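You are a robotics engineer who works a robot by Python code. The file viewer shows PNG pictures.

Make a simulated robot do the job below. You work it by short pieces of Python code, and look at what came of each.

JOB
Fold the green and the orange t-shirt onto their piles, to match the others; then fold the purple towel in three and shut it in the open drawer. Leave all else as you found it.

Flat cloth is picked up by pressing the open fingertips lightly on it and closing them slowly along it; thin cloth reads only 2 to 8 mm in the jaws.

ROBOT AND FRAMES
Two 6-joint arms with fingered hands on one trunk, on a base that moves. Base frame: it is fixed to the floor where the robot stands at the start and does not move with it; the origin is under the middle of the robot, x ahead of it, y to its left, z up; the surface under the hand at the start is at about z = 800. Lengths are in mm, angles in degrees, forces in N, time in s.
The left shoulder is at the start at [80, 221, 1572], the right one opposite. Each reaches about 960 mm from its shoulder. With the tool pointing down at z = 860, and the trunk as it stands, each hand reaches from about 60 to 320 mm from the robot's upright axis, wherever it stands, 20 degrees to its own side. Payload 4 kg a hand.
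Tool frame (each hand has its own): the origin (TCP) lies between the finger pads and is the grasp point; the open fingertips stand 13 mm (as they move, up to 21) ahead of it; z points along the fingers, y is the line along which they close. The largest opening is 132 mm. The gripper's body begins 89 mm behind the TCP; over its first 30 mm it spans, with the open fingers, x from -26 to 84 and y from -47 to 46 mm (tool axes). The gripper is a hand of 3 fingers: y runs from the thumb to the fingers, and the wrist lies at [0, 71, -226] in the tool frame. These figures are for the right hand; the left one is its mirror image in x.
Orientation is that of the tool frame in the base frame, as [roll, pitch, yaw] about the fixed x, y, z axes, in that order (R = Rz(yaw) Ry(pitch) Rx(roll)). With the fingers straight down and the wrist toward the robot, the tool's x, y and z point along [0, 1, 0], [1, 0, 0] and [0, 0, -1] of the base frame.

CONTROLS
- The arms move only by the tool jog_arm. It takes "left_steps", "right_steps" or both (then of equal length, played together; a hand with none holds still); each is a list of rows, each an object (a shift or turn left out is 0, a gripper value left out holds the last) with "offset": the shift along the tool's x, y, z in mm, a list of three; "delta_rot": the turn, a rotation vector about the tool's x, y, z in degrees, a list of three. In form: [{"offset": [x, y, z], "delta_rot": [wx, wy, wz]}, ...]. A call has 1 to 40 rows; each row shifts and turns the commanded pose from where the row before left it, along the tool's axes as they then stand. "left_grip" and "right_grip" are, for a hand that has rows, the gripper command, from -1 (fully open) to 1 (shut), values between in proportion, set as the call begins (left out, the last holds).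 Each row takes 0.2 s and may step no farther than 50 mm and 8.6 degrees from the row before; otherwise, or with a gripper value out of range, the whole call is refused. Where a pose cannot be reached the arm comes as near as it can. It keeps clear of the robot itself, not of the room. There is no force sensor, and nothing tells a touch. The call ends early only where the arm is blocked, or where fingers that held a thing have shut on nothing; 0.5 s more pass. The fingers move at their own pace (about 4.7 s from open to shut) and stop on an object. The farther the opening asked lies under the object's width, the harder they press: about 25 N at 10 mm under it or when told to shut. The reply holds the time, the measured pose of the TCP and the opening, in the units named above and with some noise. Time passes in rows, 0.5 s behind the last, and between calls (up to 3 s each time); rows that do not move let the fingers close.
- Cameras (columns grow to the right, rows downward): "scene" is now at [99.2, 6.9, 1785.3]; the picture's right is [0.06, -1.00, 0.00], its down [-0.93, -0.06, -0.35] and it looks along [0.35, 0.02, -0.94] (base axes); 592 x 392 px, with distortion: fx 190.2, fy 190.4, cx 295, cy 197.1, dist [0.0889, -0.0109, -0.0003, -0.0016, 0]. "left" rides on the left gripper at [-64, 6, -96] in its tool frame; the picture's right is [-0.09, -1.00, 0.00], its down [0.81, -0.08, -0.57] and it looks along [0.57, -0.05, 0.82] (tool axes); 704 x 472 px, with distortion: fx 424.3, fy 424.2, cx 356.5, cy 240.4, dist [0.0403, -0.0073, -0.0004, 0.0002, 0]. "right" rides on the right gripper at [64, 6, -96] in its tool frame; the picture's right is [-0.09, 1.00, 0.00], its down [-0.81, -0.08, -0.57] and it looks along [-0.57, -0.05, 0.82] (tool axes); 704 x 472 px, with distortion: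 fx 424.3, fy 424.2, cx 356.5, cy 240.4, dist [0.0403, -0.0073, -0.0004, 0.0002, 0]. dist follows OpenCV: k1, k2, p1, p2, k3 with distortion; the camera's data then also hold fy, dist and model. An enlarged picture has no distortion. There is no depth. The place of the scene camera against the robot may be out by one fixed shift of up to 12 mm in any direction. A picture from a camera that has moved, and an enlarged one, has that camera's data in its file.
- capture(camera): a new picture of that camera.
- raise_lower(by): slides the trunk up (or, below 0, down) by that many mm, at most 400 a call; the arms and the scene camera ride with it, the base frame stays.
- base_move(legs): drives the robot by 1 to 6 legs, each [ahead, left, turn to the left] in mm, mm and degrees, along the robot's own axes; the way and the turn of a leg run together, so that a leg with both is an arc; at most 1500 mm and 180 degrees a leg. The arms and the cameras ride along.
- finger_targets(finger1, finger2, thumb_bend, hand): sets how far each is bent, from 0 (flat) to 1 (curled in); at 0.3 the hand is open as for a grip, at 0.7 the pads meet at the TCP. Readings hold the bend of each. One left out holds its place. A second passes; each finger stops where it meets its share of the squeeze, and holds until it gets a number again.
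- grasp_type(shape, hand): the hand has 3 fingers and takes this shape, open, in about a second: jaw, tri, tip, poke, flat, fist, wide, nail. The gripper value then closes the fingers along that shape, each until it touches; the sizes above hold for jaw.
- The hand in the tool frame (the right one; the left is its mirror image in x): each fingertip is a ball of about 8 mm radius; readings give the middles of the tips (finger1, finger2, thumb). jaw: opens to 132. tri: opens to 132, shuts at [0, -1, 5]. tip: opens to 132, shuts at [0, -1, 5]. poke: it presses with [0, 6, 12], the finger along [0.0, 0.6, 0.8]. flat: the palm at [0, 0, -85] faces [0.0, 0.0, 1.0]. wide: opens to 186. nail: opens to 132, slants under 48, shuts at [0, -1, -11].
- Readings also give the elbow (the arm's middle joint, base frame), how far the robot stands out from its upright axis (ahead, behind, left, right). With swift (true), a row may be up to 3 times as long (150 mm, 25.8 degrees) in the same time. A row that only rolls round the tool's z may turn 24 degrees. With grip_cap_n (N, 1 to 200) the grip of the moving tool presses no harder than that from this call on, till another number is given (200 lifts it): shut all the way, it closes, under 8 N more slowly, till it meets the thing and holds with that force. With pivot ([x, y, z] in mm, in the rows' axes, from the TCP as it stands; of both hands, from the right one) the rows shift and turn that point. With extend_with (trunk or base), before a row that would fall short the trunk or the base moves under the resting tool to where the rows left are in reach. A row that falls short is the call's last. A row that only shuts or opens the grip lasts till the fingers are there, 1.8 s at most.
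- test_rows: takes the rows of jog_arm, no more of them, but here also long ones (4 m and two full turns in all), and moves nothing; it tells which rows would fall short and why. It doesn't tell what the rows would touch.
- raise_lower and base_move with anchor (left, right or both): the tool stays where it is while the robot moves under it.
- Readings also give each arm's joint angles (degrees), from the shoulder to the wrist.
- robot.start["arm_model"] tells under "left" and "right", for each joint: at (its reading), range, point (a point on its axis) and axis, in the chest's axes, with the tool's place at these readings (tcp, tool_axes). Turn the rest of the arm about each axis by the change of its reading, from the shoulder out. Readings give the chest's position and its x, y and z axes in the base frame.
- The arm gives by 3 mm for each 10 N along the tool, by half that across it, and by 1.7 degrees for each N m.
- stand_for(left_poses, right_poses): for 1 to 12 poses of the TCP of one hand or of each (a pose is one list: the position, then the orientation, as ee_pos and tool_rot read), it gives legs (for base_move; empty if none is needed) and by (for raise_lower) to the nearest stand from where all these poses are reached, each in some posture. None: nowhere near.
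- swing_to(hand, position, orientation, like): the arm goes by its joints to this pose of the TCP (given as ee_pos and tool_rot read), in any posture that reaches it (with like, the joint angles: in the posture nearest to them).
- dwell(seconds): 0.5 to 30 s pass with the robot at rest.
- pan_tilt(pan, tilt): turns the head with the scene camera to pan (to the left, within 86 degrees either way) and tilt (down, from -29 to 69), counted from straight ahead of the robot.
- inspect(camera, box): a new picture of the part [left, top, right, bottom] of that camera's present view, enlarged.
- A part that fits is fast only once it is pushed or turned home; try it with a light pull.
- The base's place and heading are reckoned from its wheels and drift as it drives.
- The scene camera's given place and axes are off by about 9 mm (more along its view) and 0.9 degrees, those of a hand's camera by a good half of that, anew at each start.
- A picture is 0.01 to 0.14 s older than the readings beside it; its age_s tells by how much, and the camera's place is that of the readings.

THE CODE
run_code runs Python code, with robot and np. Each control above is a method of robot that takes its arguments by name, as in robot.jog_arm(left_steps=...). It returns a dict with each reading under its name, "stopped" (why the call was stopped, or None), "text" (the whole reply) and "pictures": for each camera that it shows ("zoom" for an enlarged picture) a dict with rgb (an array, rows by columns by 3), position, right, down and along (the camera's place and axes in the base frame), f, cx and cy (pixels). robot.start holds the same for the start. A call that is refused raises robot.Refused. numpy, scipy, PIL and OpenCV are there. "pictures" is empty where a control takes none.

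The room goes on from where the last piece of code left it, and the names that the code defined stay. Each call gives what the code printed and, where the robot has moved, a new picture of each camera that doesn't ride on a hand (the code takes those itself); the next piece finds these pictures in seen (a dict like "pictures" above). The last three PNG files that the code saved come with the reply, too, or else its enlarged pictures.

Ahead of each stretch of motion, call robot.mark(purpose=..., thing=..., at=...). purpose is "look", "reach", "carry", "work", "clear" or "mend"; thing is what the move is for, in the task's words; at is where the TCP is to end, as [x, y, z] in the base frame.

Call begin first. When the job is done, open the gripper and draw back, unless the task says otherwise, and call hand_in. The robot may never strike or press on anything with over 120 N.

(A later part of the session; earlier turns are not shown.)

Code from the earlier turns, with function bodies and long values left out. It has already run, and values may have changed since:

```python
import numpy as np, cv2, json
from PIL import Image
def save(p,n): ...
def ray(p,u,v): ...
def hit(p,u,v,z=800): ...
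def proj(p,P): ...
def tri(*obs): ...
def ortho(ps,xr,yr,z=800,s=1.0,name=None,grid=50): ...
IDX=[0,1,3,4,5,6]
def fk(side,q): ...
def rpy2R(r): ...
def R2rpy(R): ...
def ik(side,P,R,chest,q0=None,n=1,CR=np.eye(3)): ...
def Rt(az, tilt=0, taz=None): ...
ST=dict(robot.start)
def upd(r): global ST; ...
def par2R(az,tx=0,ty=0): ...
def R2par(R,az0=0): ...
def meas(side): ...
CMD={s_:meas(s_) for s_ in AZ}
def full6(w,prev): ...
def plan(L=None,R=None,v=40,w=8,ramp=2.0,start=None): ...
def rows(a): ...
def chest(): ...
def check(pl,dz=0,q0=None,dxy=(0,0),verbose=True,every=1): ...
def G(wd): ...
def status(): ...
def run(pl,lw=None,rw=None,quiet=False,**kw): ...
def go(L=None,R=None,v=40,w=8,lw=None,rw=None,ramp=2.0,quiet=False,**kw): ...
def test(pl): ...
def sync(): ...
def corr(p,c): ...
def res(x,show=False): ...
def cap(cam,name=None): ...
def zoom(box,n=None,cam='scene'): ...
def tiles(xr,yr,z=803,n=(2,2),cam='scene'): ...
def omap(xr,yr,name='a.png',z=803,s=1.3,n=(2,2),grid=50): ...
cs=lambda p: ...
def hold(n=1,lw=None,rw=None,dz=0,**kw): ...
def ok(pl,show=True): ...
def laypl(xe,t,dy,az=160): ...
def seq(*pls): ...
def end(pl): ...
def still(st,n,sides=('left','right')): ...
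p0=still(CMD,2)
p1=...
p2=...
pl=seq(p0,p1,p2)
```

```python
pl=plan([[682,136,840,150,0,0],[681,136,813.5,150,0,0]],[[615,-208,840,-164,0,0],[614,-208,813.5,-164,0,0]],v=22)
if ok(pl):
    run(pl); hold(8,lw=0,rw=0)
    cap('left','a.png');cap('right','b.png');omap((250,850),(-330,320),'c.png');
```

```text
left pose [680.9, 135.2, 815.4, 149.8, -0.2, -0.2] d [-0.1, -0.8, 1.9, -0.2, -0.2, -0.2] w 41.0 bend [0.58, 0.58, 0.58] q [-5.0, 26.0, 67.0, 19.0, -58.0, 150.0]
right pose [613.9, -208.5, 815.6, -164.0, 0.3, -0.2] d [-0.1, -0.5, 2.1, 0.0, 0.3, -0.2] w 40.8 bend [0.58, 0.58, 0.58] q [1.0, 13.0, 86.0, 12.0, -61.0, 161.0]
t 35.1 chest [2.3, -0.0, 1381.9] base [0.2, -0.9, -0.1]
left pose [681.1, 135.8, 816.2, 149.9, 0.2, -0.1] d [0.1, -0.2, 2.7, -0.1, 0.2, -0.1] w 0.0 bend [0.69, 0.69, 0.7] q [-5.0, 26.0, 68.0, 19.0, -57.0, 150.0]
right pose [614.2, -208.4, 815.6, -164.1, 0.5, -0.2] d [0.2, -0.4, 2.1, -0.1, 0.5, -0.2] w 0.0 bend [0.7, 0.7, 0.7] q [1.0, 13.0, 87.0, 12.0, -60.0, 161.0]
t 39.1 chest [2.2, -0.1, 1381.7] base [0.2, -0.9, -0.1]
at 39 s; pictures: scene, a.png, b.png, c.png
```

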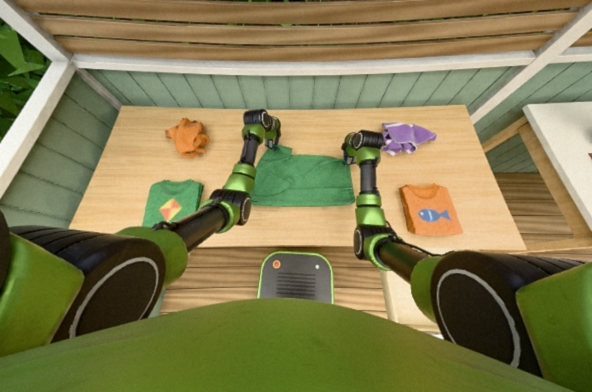

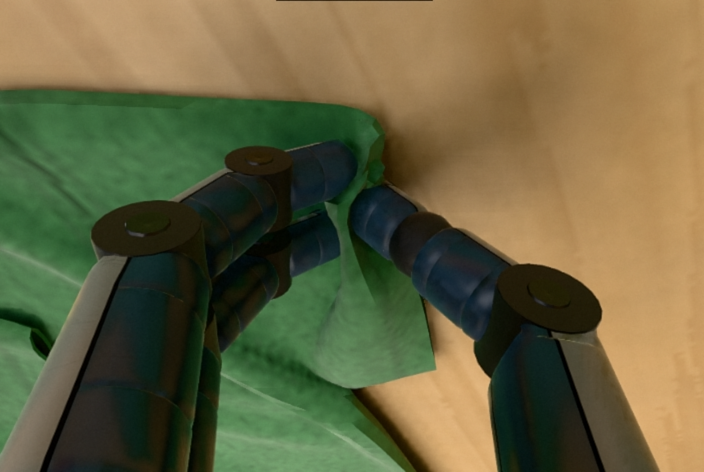

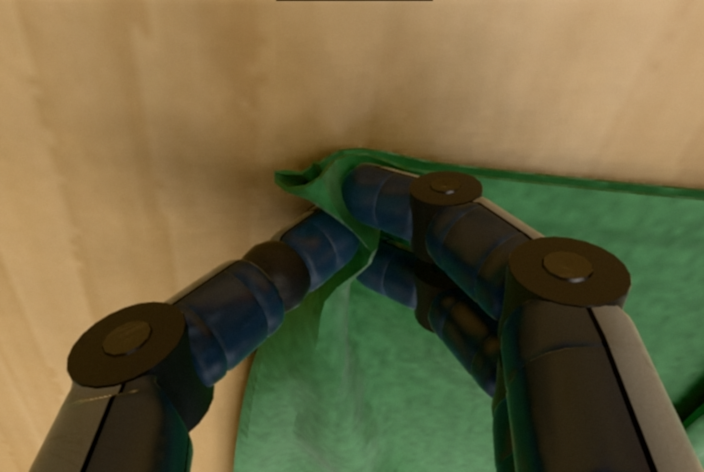

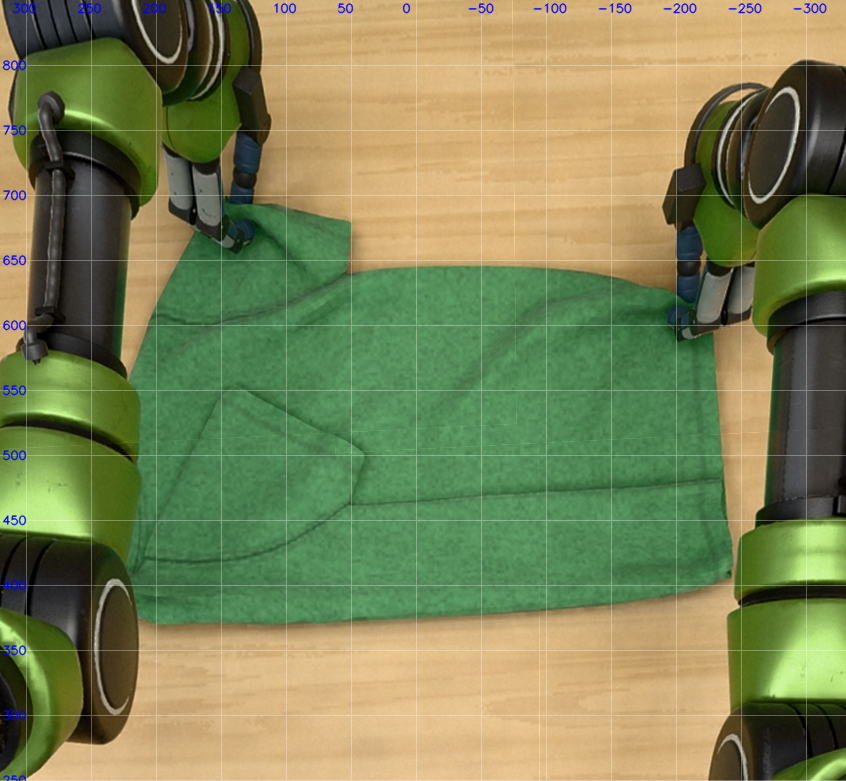

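```python
def arc(p0,p1,h,n=6,z1=None,e0=None,e1=None):
    p0=np.array(p0,float);p1=np.array(p1,float); out=[]
    for k in range(1,n+1):
        a=np.pi*k/n; u=(1-np.cos(a))/2; p=p0+(p1-p0)*u; p[2]+=h*np.sin(a); out.append(p.tolist())
    return out
pl=plan(arc(CMD['left'],[433,120,832,156,22,0],88),arc(CMD['right'],[540,-212,830,-164,22,0],32),v=26)
check(pl)
if ok(pl):
    robot.mark(purpose='work',thing='green t-shirt',at=[433,120,832])
    run(pl)
    cap('left','a.png');cap('right','b.png');omap((250,850),(-330,320),'c.png');
```

```text
left n 15 maxerr 0.0 at 3 min [-18. -25.  66.  -1. -68. 150.] max [ -5.  26. 125.  19. -34. 172.] end [-18. -25. 120.  -1. -34. 172.] maxstep 8.0
right n 15 maxerr 0.0 at 15 min [  1. -10.  85.  12. -62. 152.] max [  2.  13. 109.  19. -38. 161.] end [  2. -10. 108.  19. -38. 152.] maxstep 3.0
left pose [433.3, 119.7, 831.8, 156.0, 22.0, -0.4] d [0.3, -0.3, -0.2, -0.0, -0.0, -0.4] w 0.0 bend [0.7, 0.69, 0.7] q [-19.0, -25.0, 120.0, -2.0, -34.0, 172.0]
right pose [539.5, -212.7, 829.7, -164.0, 22.2, -0.1] d [-0.5, -0.7, -0.3, -0.0, 0.2, -0.1] w 0.0 bend [0.7, 0.7, 0.7] q [2.0, -11.0, 108.0, 19.0, -38.0, 151.0]
t 42.6 chest [1.3, -0.1, 1381.7] base [0.2, -0.9, -0.1]
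at 43 s; pictures: scene, a.png, b.png, c.png
```

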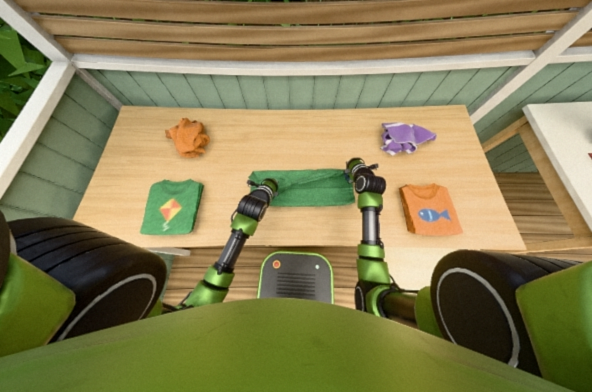

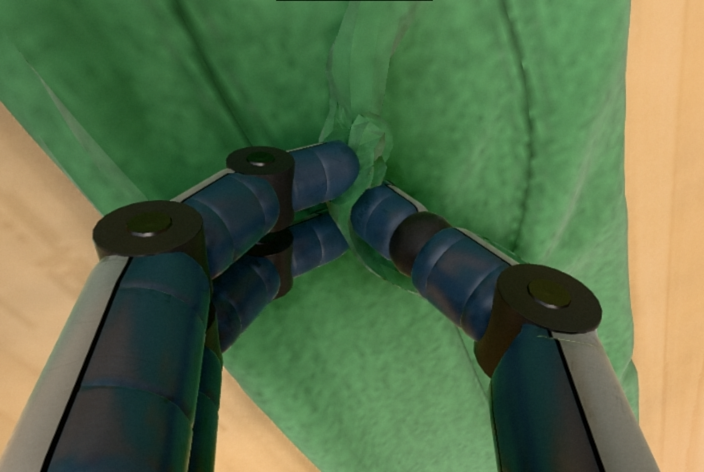

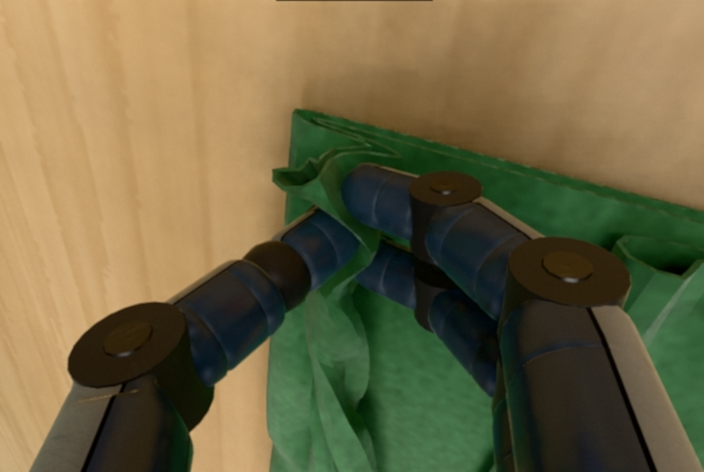

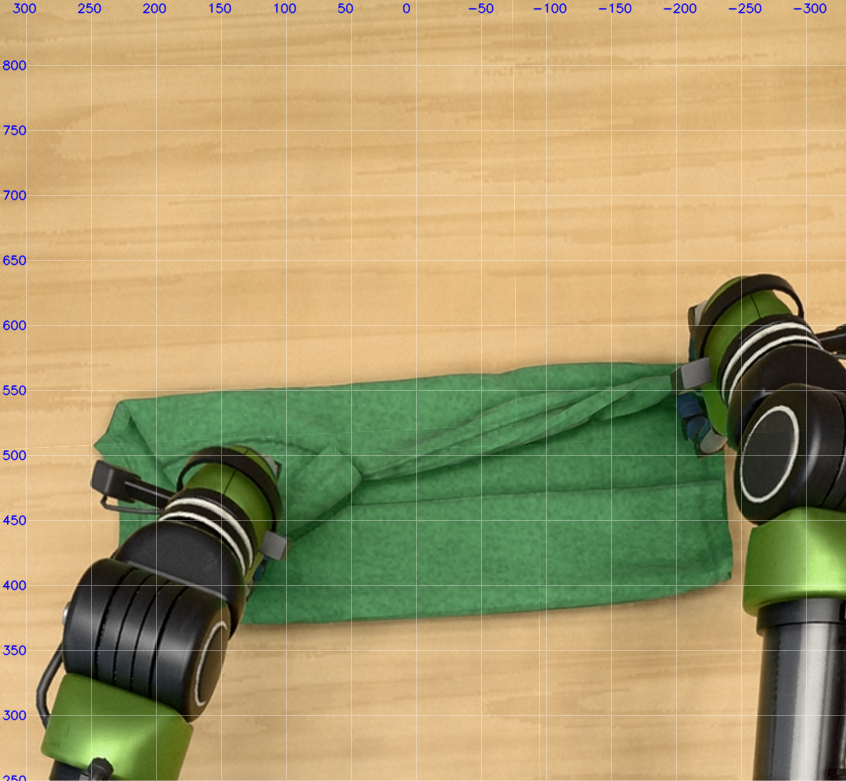

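```python
p0=still(CMD,2)
p1=plan([[412,120,829,150,6,0],[372,120,829,145,0,0]],[[519,-210,826,-164,6,0],[474,-208,826,-164,0,0]],v=12,w=6,ramp=1)
p2=plan([[372,135,875,135,0,0],[470,290,930,110,0,0]],[[468,-205,872,-160,0,0],[440,-190,930,-150,0,0]],start=end(p1))
pl=seq(p0,p1,p2); check(pl)
if ok(pl):
    robot.mark(purpose='clear',thing='green t-shirt',at=[470,290,930])
    run(pl,lw=44,rw=44)
    cap('left','a.png');cap('right','b.png');omap((250,850),(-330,320),'c.png');
```

```text
left n 19 maxerr 0.0 at 6 min [ -18.  -25.  114.   -1. -113.  110.] max [ 21.   6. 131.  44. -34. 171.] end [  21.    6.  114.   44. -113.  110.] maxstep 10.0
right n 19 maxerr 0.0 at 14 min [  0. -10. 107.  12. -87. 152.] max [  2.  -4. 129.  19. -38. 162.] end [  0.  -7. 129.  19. -87. 155.] maxstep 7.0
left pose [469.6, 290.3, 929.1, 110.3, 0.0, -0.0] d [-0.4, 0.3, -0.9, 0.3, 0.0, -0.0] w 45.0 bend [0.57, 0.56, 0.56] q [20.0, 6.0, 115.0, 44.0, -113.0, 111.0]
right pose [439.5, -190.0, 929.1, -150.0, 0.2, -0.2] d [-0.5, 0.0, -0.9, 0.0, 0.2, -0.2] w 43.5 bend [0.56, 0.57, 0.57] q [1.0, -8.0, 130.0, 19.0, -86.0, 154.0]
t 47.6 chest [2.2, 0.3, 1381.7] base [0.2, -0.9, -0.1]
at 48 s; pictures: scene, a.png, b.png, c.png
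```

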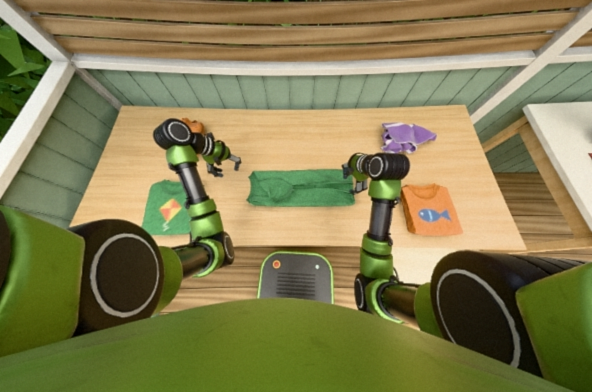

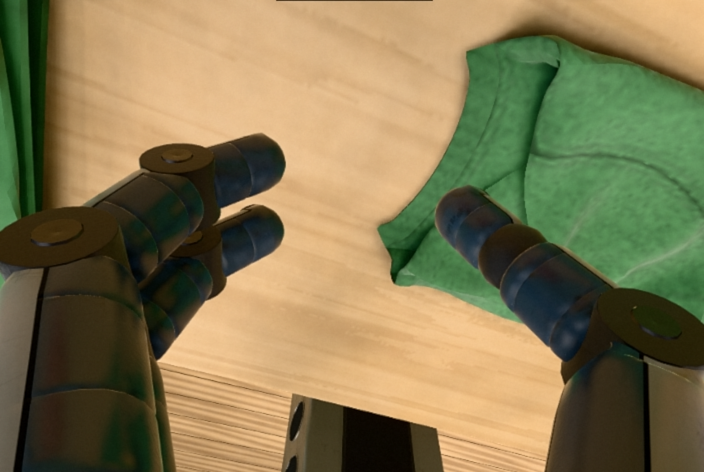

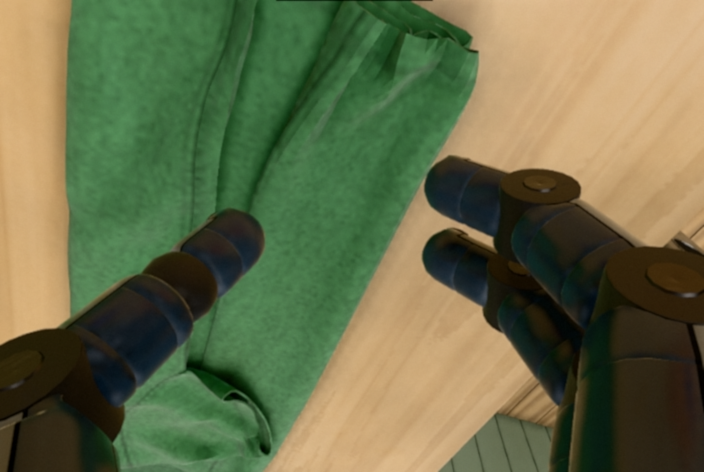

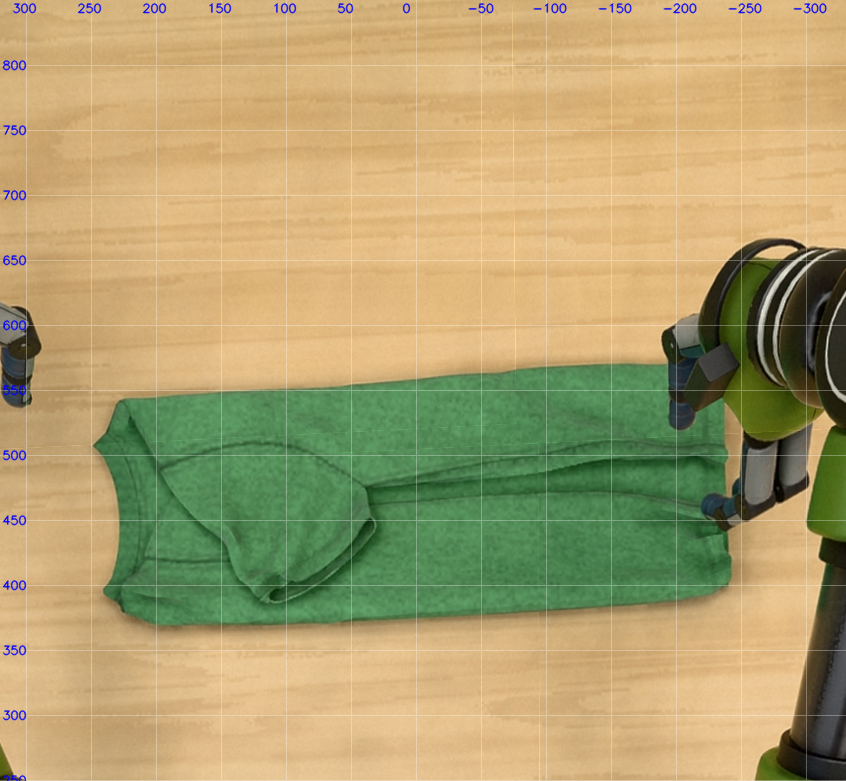

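```python
def hemplan(tl=(0,0),tr=(0,0),tl1=(0,-20),tr1=(0,0)):
    pa=plan([[540,20,925,97,0,-8],[548,-190,870,93,*tl],[548,-207,817,93,*tl]],[[425,-215,915,-110,4,0],[416,-214,865,-87,*tr],[416,-214,817,-87,*tr]],v=36)
    e=end(pa)
    pb=plan(arc(e['left'],[526,146,840,93,*tl1],135),arc(e['right'],[394,139,840,-87,*tr1],135),v=32,start=e)
    return pa,pb
for args in [((0,0),(0,0),(0,-15),(0,0)),((0,-8),(6,0),(0,-20),(8,0))]:
    pa,pb=hemplan(*args); pl=seq(pa,pb); check(pl); print(args,ok(pl))
```

```text
left n 36 maxerr 0.0 at 15 min [ -37.    6.   52.   32. -113.   96.] max [ 21.  35. 114.  56. -63. 129.] end [  7.  10.  89.  56. -99.  96.] maxstep 8.0
right n 36 maxerr 0.8 at 23 min [ -42.   -8.   96.   19. -115.   88.] max [ 11.   9. 129.  45. -78. 155.] end [-42.   8.  96.  30. -78. 130.] maxstep 6.0
((0, 0), (0, 0), (0, -15), (0, 0)) True
left n 36 maxerr 0.0 at 1 min [ -35.    6.   56.   40. -113.   94.] max [ 21.  31. 114.  61. -61. 126.] end [   9.   11.   87.   61. -100.   94.] maxstep 8.0
right n 36 maxerr 0.0 at 28 min [ -45.   -9.  100.   19. -111.   84.] max [ 11.   5. 130.  44. -73. 155.] end [-45.   5. 100.  25. -73. 129.] maxstep 6.0
((0, -8), (6, 0), (0, -20), (8, 0)) True
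at 48 s; pictures: scene
```

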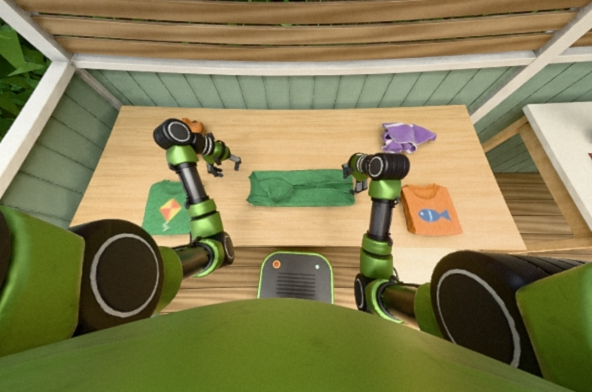

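```python
for sep in (125,115,105,95,80,60):
    pa=plan([[540,20,925,97,0,-8],[548,-190,870,93,0,0],[548,-207,817,93,0,0]],[[425,-215,915,-110,4,0],[416,-214,865,-87,0,0],[548-sep,-214,817,-87,0,0]],v=36)
    print(sep,ok(pa))
for dy in (0,30,60,90):
    pa,pb=hemplan((0,0),(0,0),(0,-15),(0,0)); e=end(pa)
    pb=plan(arc(e['left'],[526,146,840,93,0,-15],135),arc(e['right'],[394,139+dy,840,-87,0,0],135),v=32,start=e)
    print('dy',dy,ok(seq(pa,pb)))
```

```text
125 True
115 True
105 True
95 True
80 True
60 True
dy 0 True
dy 30 True
right hand would fall short: row 32, 33 (row 32: the arm would meet the other arm; short by 15.0 mm and 0.0 degrees; another posture of the arm reaches the last pose; with extend_with the robot looks for a place from which the rows are in reach)
dy 60 False
right hand would fall short: row 31, 33, 35 (row 31: the arm would meet the other arm; short by 25.0 mm and 0.0 degrees; another posture of the arm reaches the last pose; with extend_with the robot looks for a place from which the rows are in reach)
dy 90 False
at 48 s; pictures: scene
```

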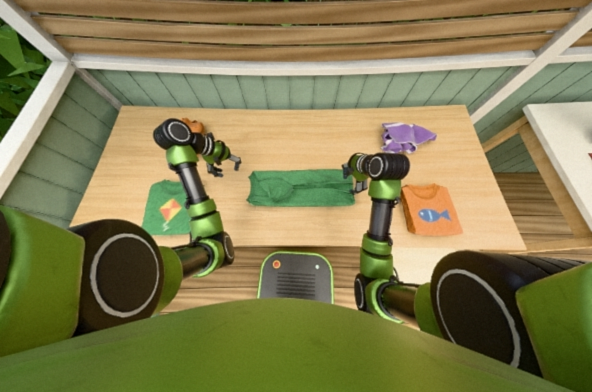

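```python
HL=zoom([145,105,250,190],'a.png'); HR=zoom([325,135,420,205],'b.png')
def drawtool(p,side,name,pose=None):
    im=p['rgb'].copy(); im=cv2.resize(im,None,fx=2,fy=2,interpolation=cv2.INTER_CUBIC)
    P=np.array(ST[side+'_ee_pos']);Rr=rpy2R(ST[side+'_tool_rot']); m=1 if side=='right' else -1
    for t,c in [([0,0,0],(255,0,0)),([0,0,-89],(255,255,0)),([0,0,-138],(255,255,0)),([64*m,6,-96],(0,255,255)),([84*m,6,-96],(0,255,255)),([0,71,-226],(255,0,255)),([0,26,-172],(255,0,255)),([-50*m,0,-119],(255,255,255))]:
        u=proj(p,P+Rr@np.array(t,float))*2; cv2.circle(im,(int(u[0]),int(u[1])),4,c,-1)
    Image.fromarray(im).save(name)
drawtool(HL,'left','a.png');drawtool(HR,'right','b.png')
print(HL['f'],np.linalg.norm(HL['position']-np.array(ST['left_ee_pos'])-[0,0,130]))
```

```text
899.1 710.6782308859905
at 48 s; pictures: a.png, b.png
```

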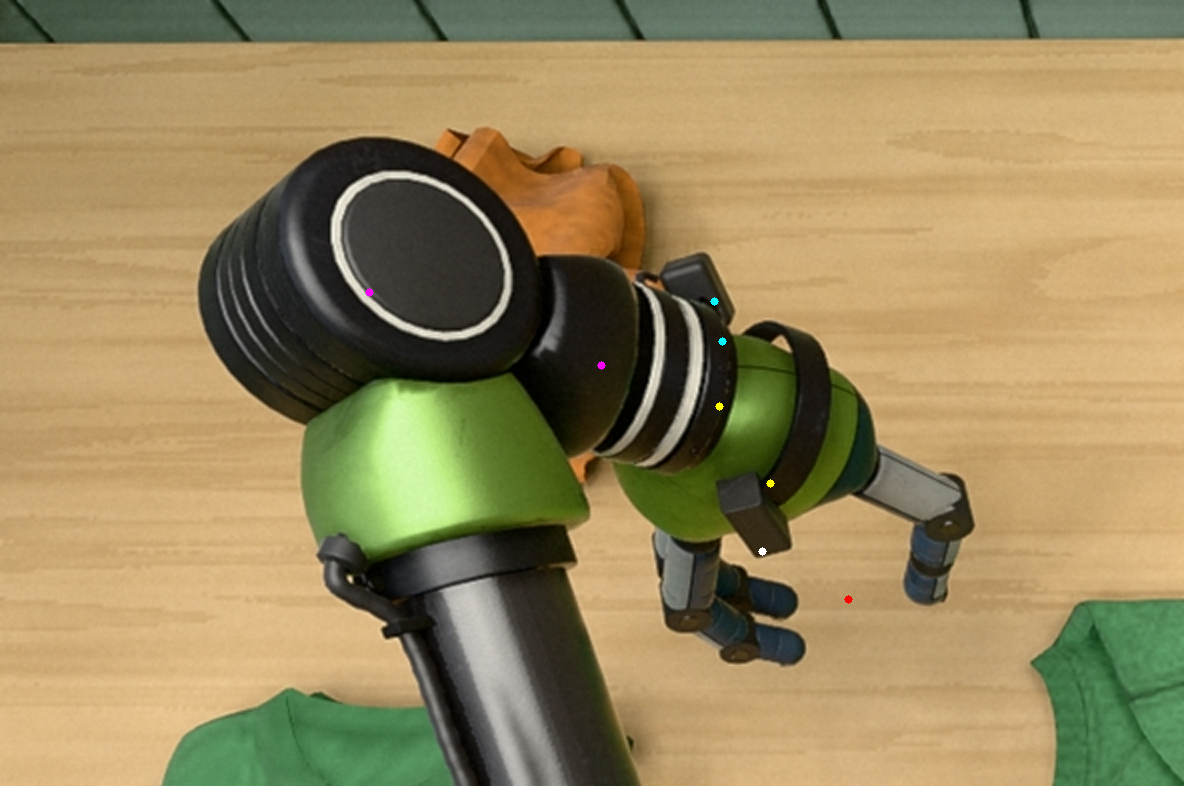

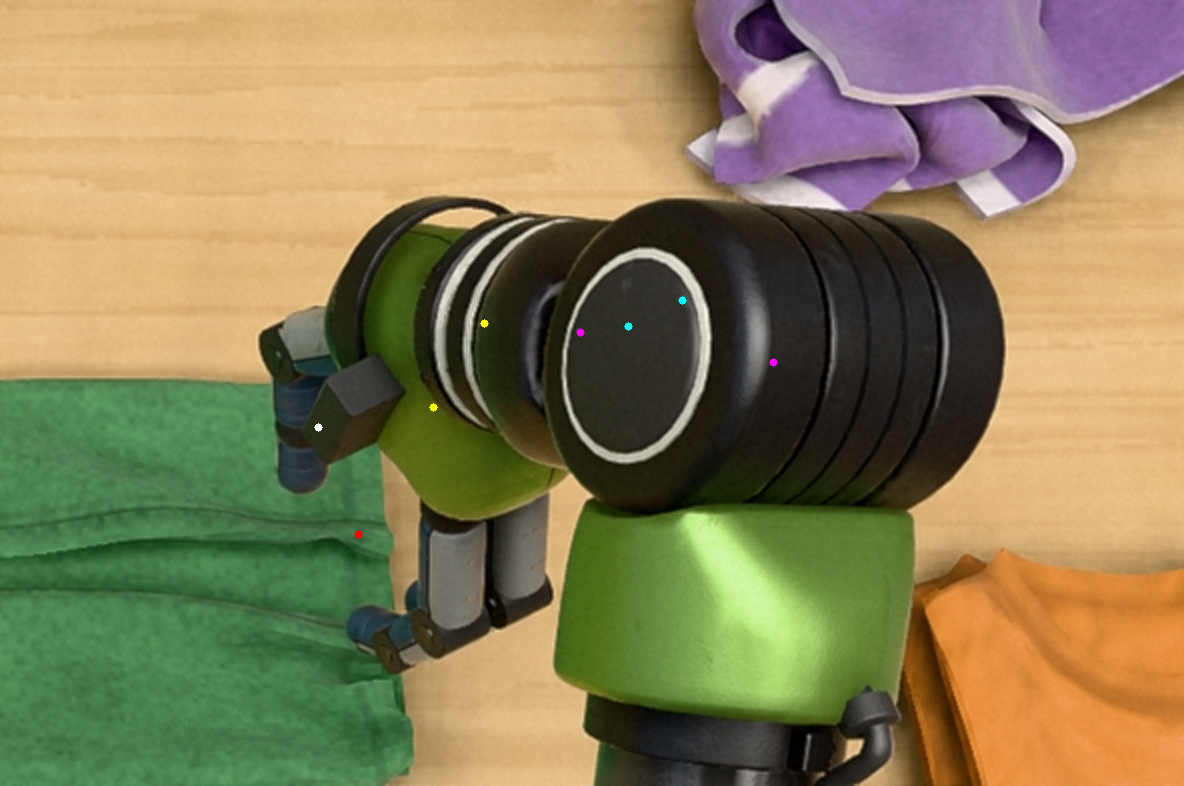

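```python
def spheres(side,p,q,c,CR,wd=40):
    m=1 if side=='right' else -1; Rr=par2R(*p[3:]); P=p[:3]; h=wd/2+8
    T=[([0,71,-226],58),([0,40,-190],40),([0,15,-160],38),([0,0,-135],34),([0,25,-108],30),([0,-25,-108],28),([-45*m,0,-122],16),([70*m,6,-105],23),([72*m,0,-135],12),([45*m,0,-115],16),
       ([12,h,5],9),([-12,h,5],9),([0,-h,5],9),([14,h+25,-25],13),([-14,h+25,-25],13),([0,-h-25,-25],13),([14,max(h+10,42),-62],14),([-14,max(h+10,42),-62],14),([0,-max(h+10,42),-62],14)]
    C=[P+Rr@np.array(t,float) for t,_ in T]; r=[b for _,b in T]
    pts=fk(side,q)[2]; E=c+CR@pts[3]; Wp=c+CR@pts[5]; Sh=c+CR@pts[1]
    for u,rr in((0,68),(.2,58),(.4,42),(.6,38),(.8,52)): C.append(E+(Wp-E)*u); r.append(rr)
    for u in (.4,.7): C.append(Sh+(E-Sh)*u); r.append(58)
    return np.array(C),np.array(r)
def clear(pl,dz=0,dxy=(0,0),q0=None,wd=40,verbose=True,other=None):
    c,CR=chest(); c=c+[dxy[0],dxy[1],dz]; N=len(next(iter(pl.values())))
    A={s_:(pl[s_] if s_ in pl else np.tile((other or CMD)[s_],(N,1))) for s_ in('left','right')}
    q={s_:np.array((q0 or {}).get(s_,ST[s_+'_joint angles'])) for s_ in A}; out=[];E=[];Q={s_:[] for s_ in A}
    for i in range(N):
        S={};ee=0
        for s_ in A:
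            q[s_],e=ik(s_,A[s_][i][:3],par2R(*A[s_][i][3:]),c,q0=q[s_],CR=CR); ee=max(ee,e); Q[s_].append(q[s_][IDX])
            S[s_]=spheres(s_,A[s_][i],q[s_],c,CR,wd)
        D=np.linalg.norm(S['left'][0][:,None]-S['right'][0][None],axis=2)-S['left'][1][:,None]-S['right'][1][None]
        out.append((D.min(),i,np.unravel_index(D.argmin(),D.shape))); E.append(ee)
    b=min(out,key=lambda t:t[0])
    if verbose:
        print('clearance %.0f at row %d of %d parts'%(b[0],b[1],N-1),[int(k) for k in b[2]],'ikerr %.1f at %d'%(max(E),np.argmax(E)))
        if verbose>1:
            for s_ in Q: print('  ',s_,np.min(Q[s_],0).round(),np.max(Q[s_],0).round())
    return q
def hemplan(l0,r0,l1,r1):
    pa=plan([[555,20,925,100,0,-8],[550,-190,870,*l0],[548,-209,817,*l0]],[[420,-215,915,-125,4,0],[414,-214,865,*r0],[416,-216,817,*r0]],v=36)
    e=end(pa)
    pb=plan(arc(e['left'],[526,146,840,*l1],135),arc(e['right'],[394,139,840,*r1],135),v=32,start=e)
    return pa,pb
for a in [((93,0,0),(-87,0,0),(93,0,-15),(-87,0,0)),((93,0,0),(-105,4,0),(93,0,-20),(-105,10,0)),((93,-3,0),(-110,4,0),(93,-4,-20),(-110,10,-10)),((105,0,0),(-110,3,0),(105,-4,-20),(-110,10,-10)),((80,0,0),(-110,3,0),(80,-4,-20),(-110,10,-10))]:
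    pa,pb=hemplan(*a); print(a); clear(pa); clear(pb,q0=clear(pa,verbose=0),wd=0)
```

```text
((93, 0, 0), (-87, 0, 0), (93, 0, -15), (-87, 0, 0))
clearance -14 at row 18 of 18 parts [6, 7] ikerr 0.0 at 14
clearance -14 at row 0 of 18 parts [6, 7] ikerr 1.4 at 5
((93, 0, 0), (-105, 4, 0), (93, 0, -20), (-105, 10, 0))
clearance 3 at row 18 of 18 parts [6, 7] ikerr 0.0 at 1
clearance 3 at row 0 of 18 parts [6, 7] ikerr 0.0 at 2
((93, -3, 0), (-110, 4, 0), (93, -4, -20), (-110, 10, -10))
clearance 14 at row 18 of 18 parts [6, 7] ikerr 0.0 at 1
clearance 14 at row 0 of 18 parts [6, 7] ikerr 0.0 at 12
((105, 0, 0), (-110, 3, 0), (105, -4, -20), (-110, 10, -10))
clearance 3 at row 18 of 18 parts [6, 7] ikerr 0.0 at 1
clearance 3 at row 0 of 18 parts [6, 7] ikerr 0.0 at 2
((80, 0, 0), (-110, 3, 0), (80, -4, -20), (-110, 10, -10))
clearance 16 at row 18 of 18 parts [6, 7] ikerr 0.0 at 18
clearance 16 at row 0 of 18 parts [6, 7] ikerr 0.0 at 9
at 48 s; pictures: none, as the robot has not moved
```

```python
l0,r0=(93,-3,0),(-110,4,0)
pa=plan([[555,20,925,100,0,-8],[550,-190,870,*l0],[548,-208,815.5,*l0]],[[420,-210,915,-125,4,0],[416,-213,865,*r0],[418,-213,815.5,*r0]],v=36,ramp=2.5)
clear(pa)
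if ok(pa):
    robot.mark(purpose='reach',thing='green t-shirt',at=[548,-208,816])
    run(pa,lw=36,rw=36); hold(8,lw=0,rw=0)
    cap('left','a.png');cap('right','b.png');zoom([235,130,400,240],'c.png');
```

```text
clearance 11 at row 19 of 19 parts [6, 7] ikerr 0.0 at 19
left pose [547.8, -209.6, 817.3, 93.0, -2.9, -0.1] d [-0.2, -1.6, 1.8, -0.0, 0.1, -0.1] w 37.0 bend [0.59, 0.59, 0.59] q [-37.0, 37.0, 49.0, 35.0, -64.0, 122.0]
right pose [417.6, -214.1, 817.2, -109.8, 4.1, -0.2] d [-0.4, -1.1, 1.7, 0.2, 0.1, -0.2] w 36.5 bend [0.59, 0.6, 0.59] q [11.0, -12.0, 114.0, 40.0, -90.0, 102.0]
t 52.0 chest [1.4, -0.7, 1381.9] base [0.2, -0.9, -0.1]
left pose [548.2, -210.5, 817.8, 93.0, -2.9, -0.2] d [0.2, -2.5, 2.3, 0.0, 0.1, -0.2] w 0.0 bend [0.68, 0.69, 0.7] q [-37.0, 37.0, 49.0, 35.0, -64.0, 122.0]
right pose [418.0, -214.0, 816.9, -109.8, 4.3, 0.1] d [0.0, -1.0, 1.4, 0.2, 0.3, 0.1] w 0.0 bend [0.72, 0.72, 0.67] q [11.0, -12.0, 114.0, 40.0, -90.0, 102.0]
t 56.0 chest [1.7, -1.0, 1381.7] base [0.2, -0.9, -0.1]
at 56 s; pictures: scene, a.png, b.png, c.png
```

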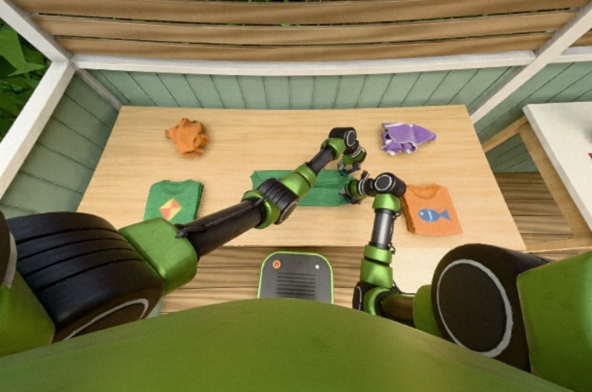

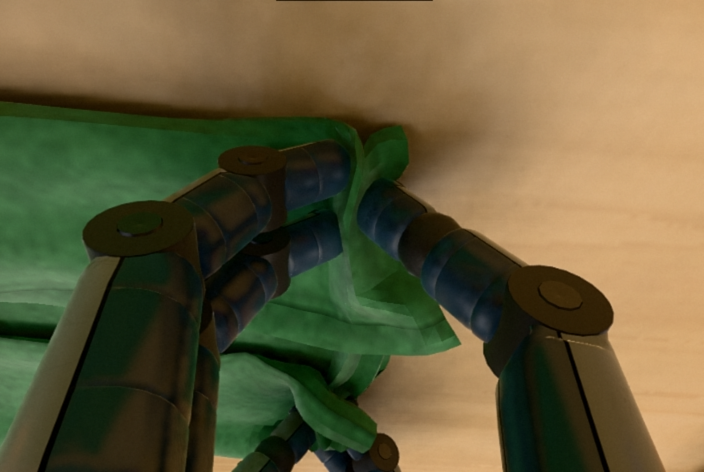

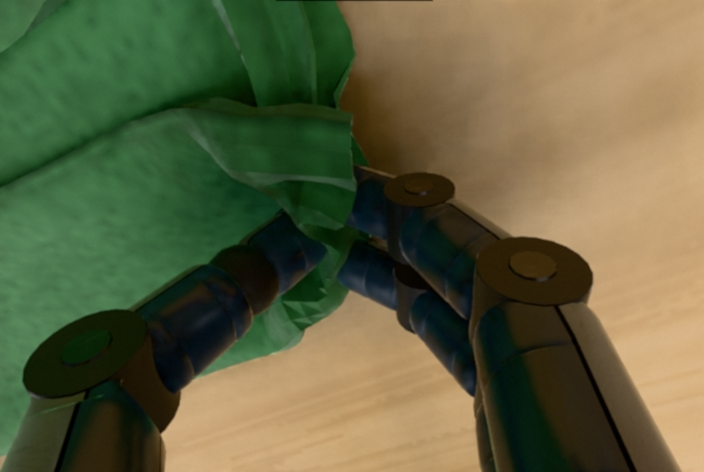

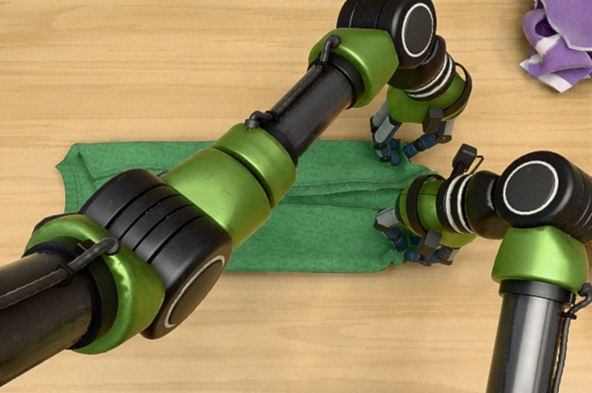

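```python
pz=zoom([235,130,400,240]); print(hit(pz,74,144,806).round(),hit(pz,56,165,804).round(),hit(pz,64,190,804).round())
yc=hit(pz,56,165,804)[1]; ye=yc-25-52+3; print(ye)
pb=plan(arc(CMD['left'],[527,ye+3,842,93,-4,-20],135),arc(CMD['right'],[397,ye-4,842,-110,10,-10],135),v=32)
clear(pb,wd=0)
if ok(pb):
    robot.mark(purpose='work',thing='green t-shirt',at=[527,float(ye),842])
    h=9; run({s_:p[:h+1] for s_,p in pb.items()})
    cap('left','a.png');cap('right','b.png');zoom([235,130,400,240],'c.png');
```

```text
[542. 218. 806.] [511. 238. 804.] [476. 223. 804.]
164.3805657611239
clearance 11 at row 0 of 18 parts [6, 7] ikerr 0.0 at 11
left pose [536.9, -26.2, 963.1, 92.8, -3.5, -9.7] d [-0.9, -0.2, -0.5, -0.2, -0.1, 0.0] w 0.0 bend [0.69, 0.69, 0.7] q [-17.0, 20.0, 98.0, 48.0, -97.0, 127.0]
right pose [406.6, -31.5, 962.6, -109.9, 7.2, -4.9] d [-1.2, 0.5, -1.0, 0.1, 0.3, -0.1] w 0.0 bend [0.72, 0.72, 0.68] q [-28.0, -3.0, 132.0, 19.0, -94.0, 142.0]
t 58.4 chest [2.9, -0.1, 1381.7] base [0.2, -0.9, -0.1]
at 59 s; pictures: scene, a.png, b.png, c.png
```

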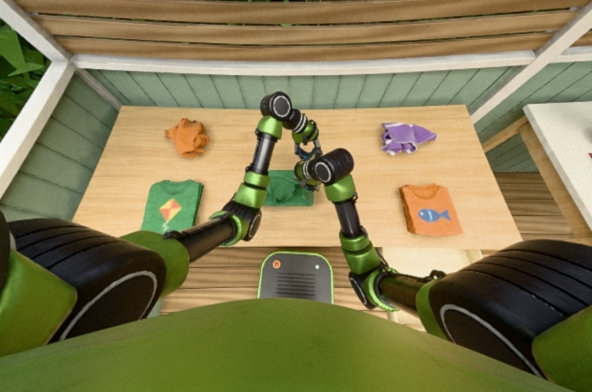

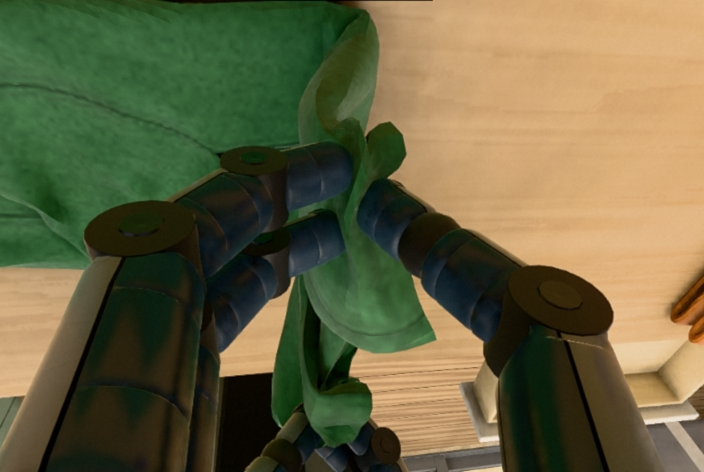

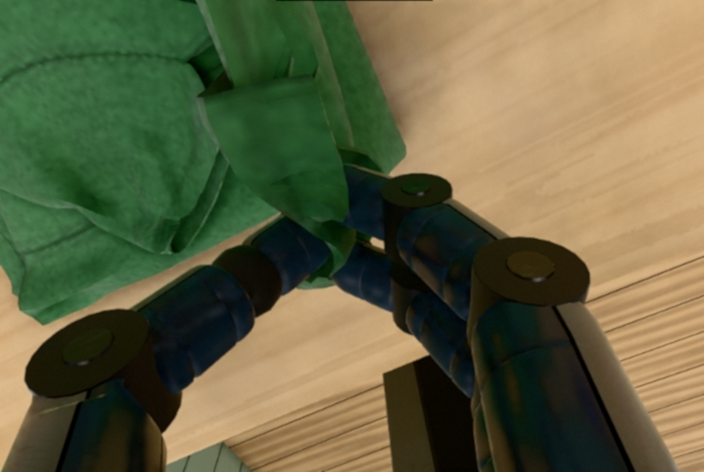

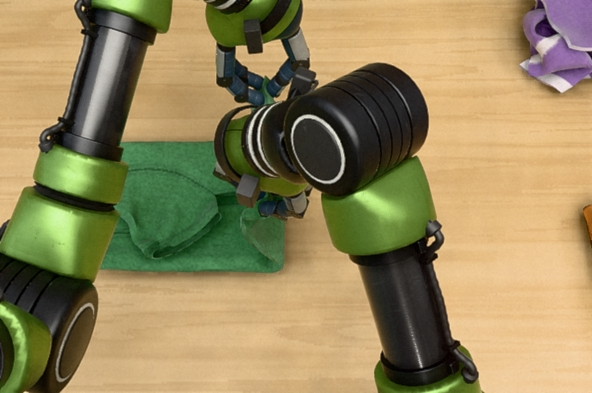

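```python
run({s_:p[h:] for s_,p in pb.items()})
cap('left','a.png');cap('right','b.png');zoom([225,130,350,230],'c.png');
```

```text
left pose [526.4, 167.4, 841.5, 93.3, -4.0, -20.0] d [-0.6, 0.0, -0.5, 0.3, 0.0, -0.0] w 0.0 bend [0.69, 0.69, 0.7] q [11.0, 13.0, 85.0, 61.0, -104.0, 96.0]
right pose [396.2, 160.8, 840.4, -110.0, 10.3, -10.1] d [-0.8, 0.4, -1.6, -0.0, 0.3, -0.1] w 0.0 bend [0.72, 0.73, 0.68] q [-55.0, 8.0, 96.0, -2.0, -69.0, 160.0]
t 61.4 chest [2.7, 1.3, 1381.7] base [0.2, -0.9, -0.1]
at 62 s; pictures: scene, a.png, b.png, c.png
```

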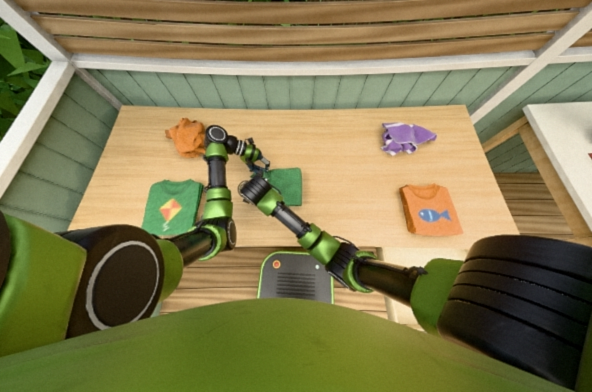

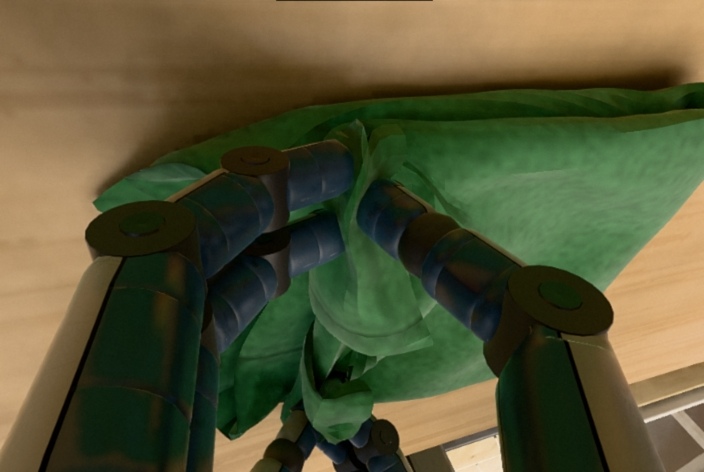

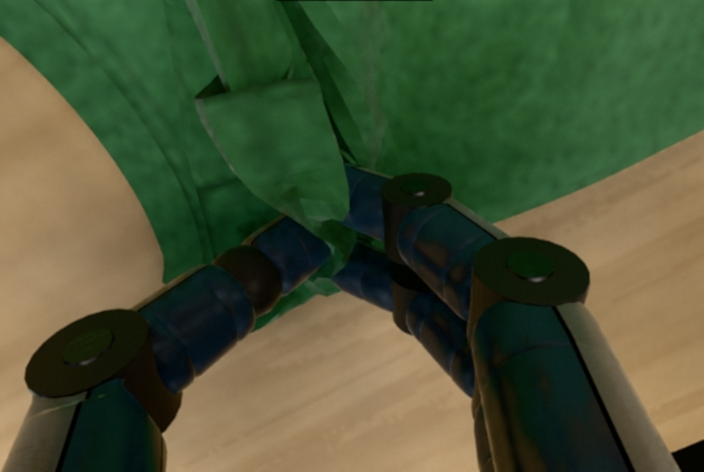

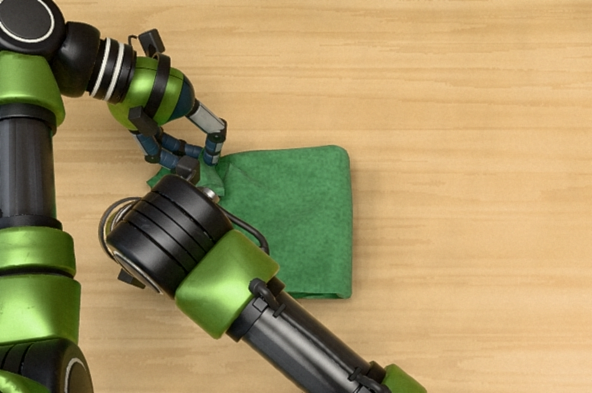

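```python
pz=zoom([225,130,350,230]); print(hit(pz,345,150,812).round(),hit(pz,350,298,803).round(),hit(pz,352,220,808).round(),hit(pz,148,183,806).round())
p0=still(CMD,2)
p1=plan([[526,187,836,93,-4,-10],[524,226,835,93,-4,-6]],[[396,180,835,-108,10,-3],[394,219,835,-104,10,4]],v=12,w=6,ramp=1)
p2=plan([[528,225,880,93,-4,-8],[540,120,915,93,-4,-4],[538,30,885,93,-3,0]],[[394,212,880,-104,10,4],[398,100,915,-108,6,2],[402,15,885,-110,4,0]],start=end(p1),v=36)
pl=seq(p0,p1,p2); clear(pl,verbose=2); print(ok(pl))
```

```text
[560.   7. 812.] [378.  -7. 803.] [471.  -5. 808.] [508. 237. 806.]
clearance 15 at row 12 of 19 parts [20, 6] ikerr 0.0 at 7
   left [ -14.   13.   83.   39. -112.   94.] [ 13.  17.  97.  61. -96. 117.]
   right [-54.  -5.  92.  -1. -79. 142.] [-31.  10. 119.  23. -56. 160.]
True
at 62 s; pictures: scene, 174_zoom.png
```

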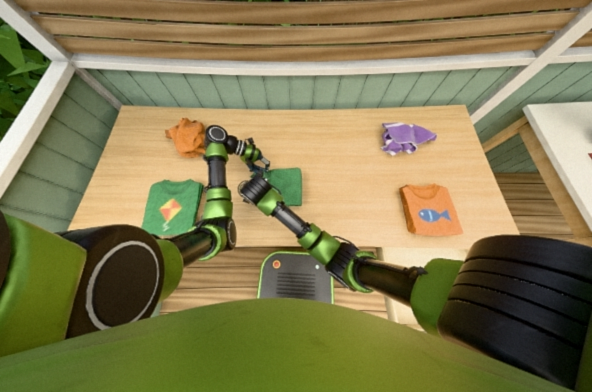

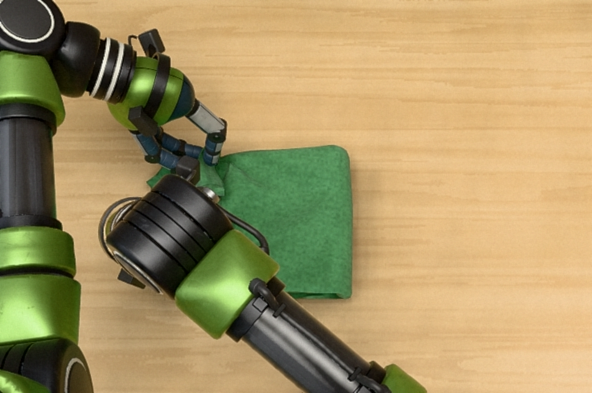

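```python
robot.mark(purpose='clear',thing='green t-shirt',at=[528,225,880])
run(seq(p0,p1),lw=44,rw=44,quiet=True)
robot.mark(purpose='reach',thing='green t-shirt',at=[538,20,820])
run(p2)
cap('left','a.png');cap('right','b.png');zoom([225,130,350,230],'c.png');
```

```text
left pose [537.6, 29.1, 884.7, 93.1, -2.9, -0.4] d [-0.4, -0.9, -0.3, 0.1, 0.1, -0.4] w 44.2 bend [0.57, 0.57, 0.57] q [-14.0, 16.0, 93.0, 39.0, -96.0, 118.0]
right pose [400.9, 14.0, 883.7, -109.9, 4.1, -0.1] d [-1.1, -1.0, -1.3, 0.1, 0.1, -0.1] w 44.5 bend [0.57, 0.57, 0.57] q [-31.0, -6.0, 120.0, 22.0, -78.0, 142.0]
t 67.7 chest [2.7, 0.0, 1381.7] base [0.2, -0.9, -0.1]
at 68 s; pictures: scene, a.png, b.png, c.png
```

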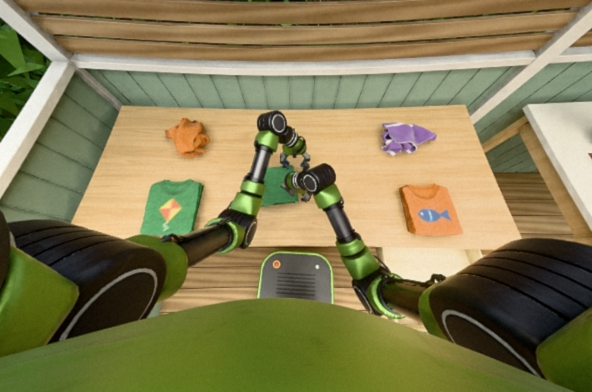

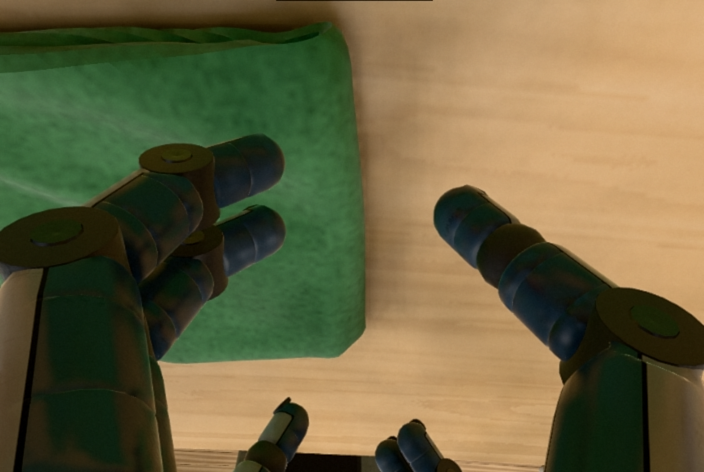

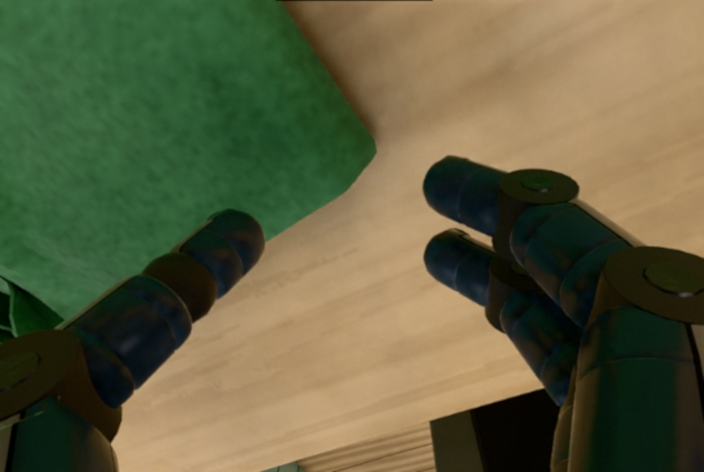

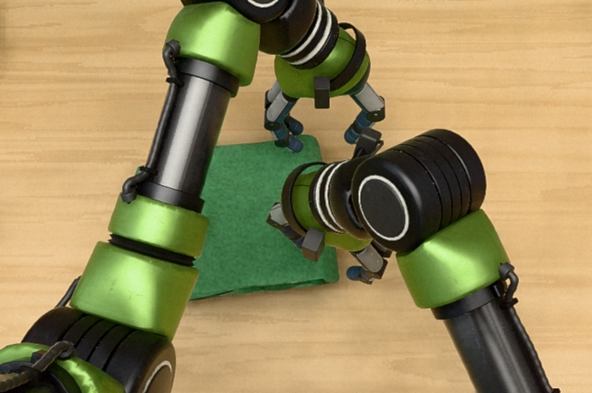

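```python
l=cap('left');r_=cap('right')
ortho(l,(300,620),(-60,320),z=808,s=2,name='a.png');ortho(r_,(300,620),(-60,320),z=808,s=2,name='b.png');omap((300,620),(-60,320),'c.png',z=808,s=2,n=(1,1));
```

```text
at 68 s; pictures: a.png, b.png, c.png
```

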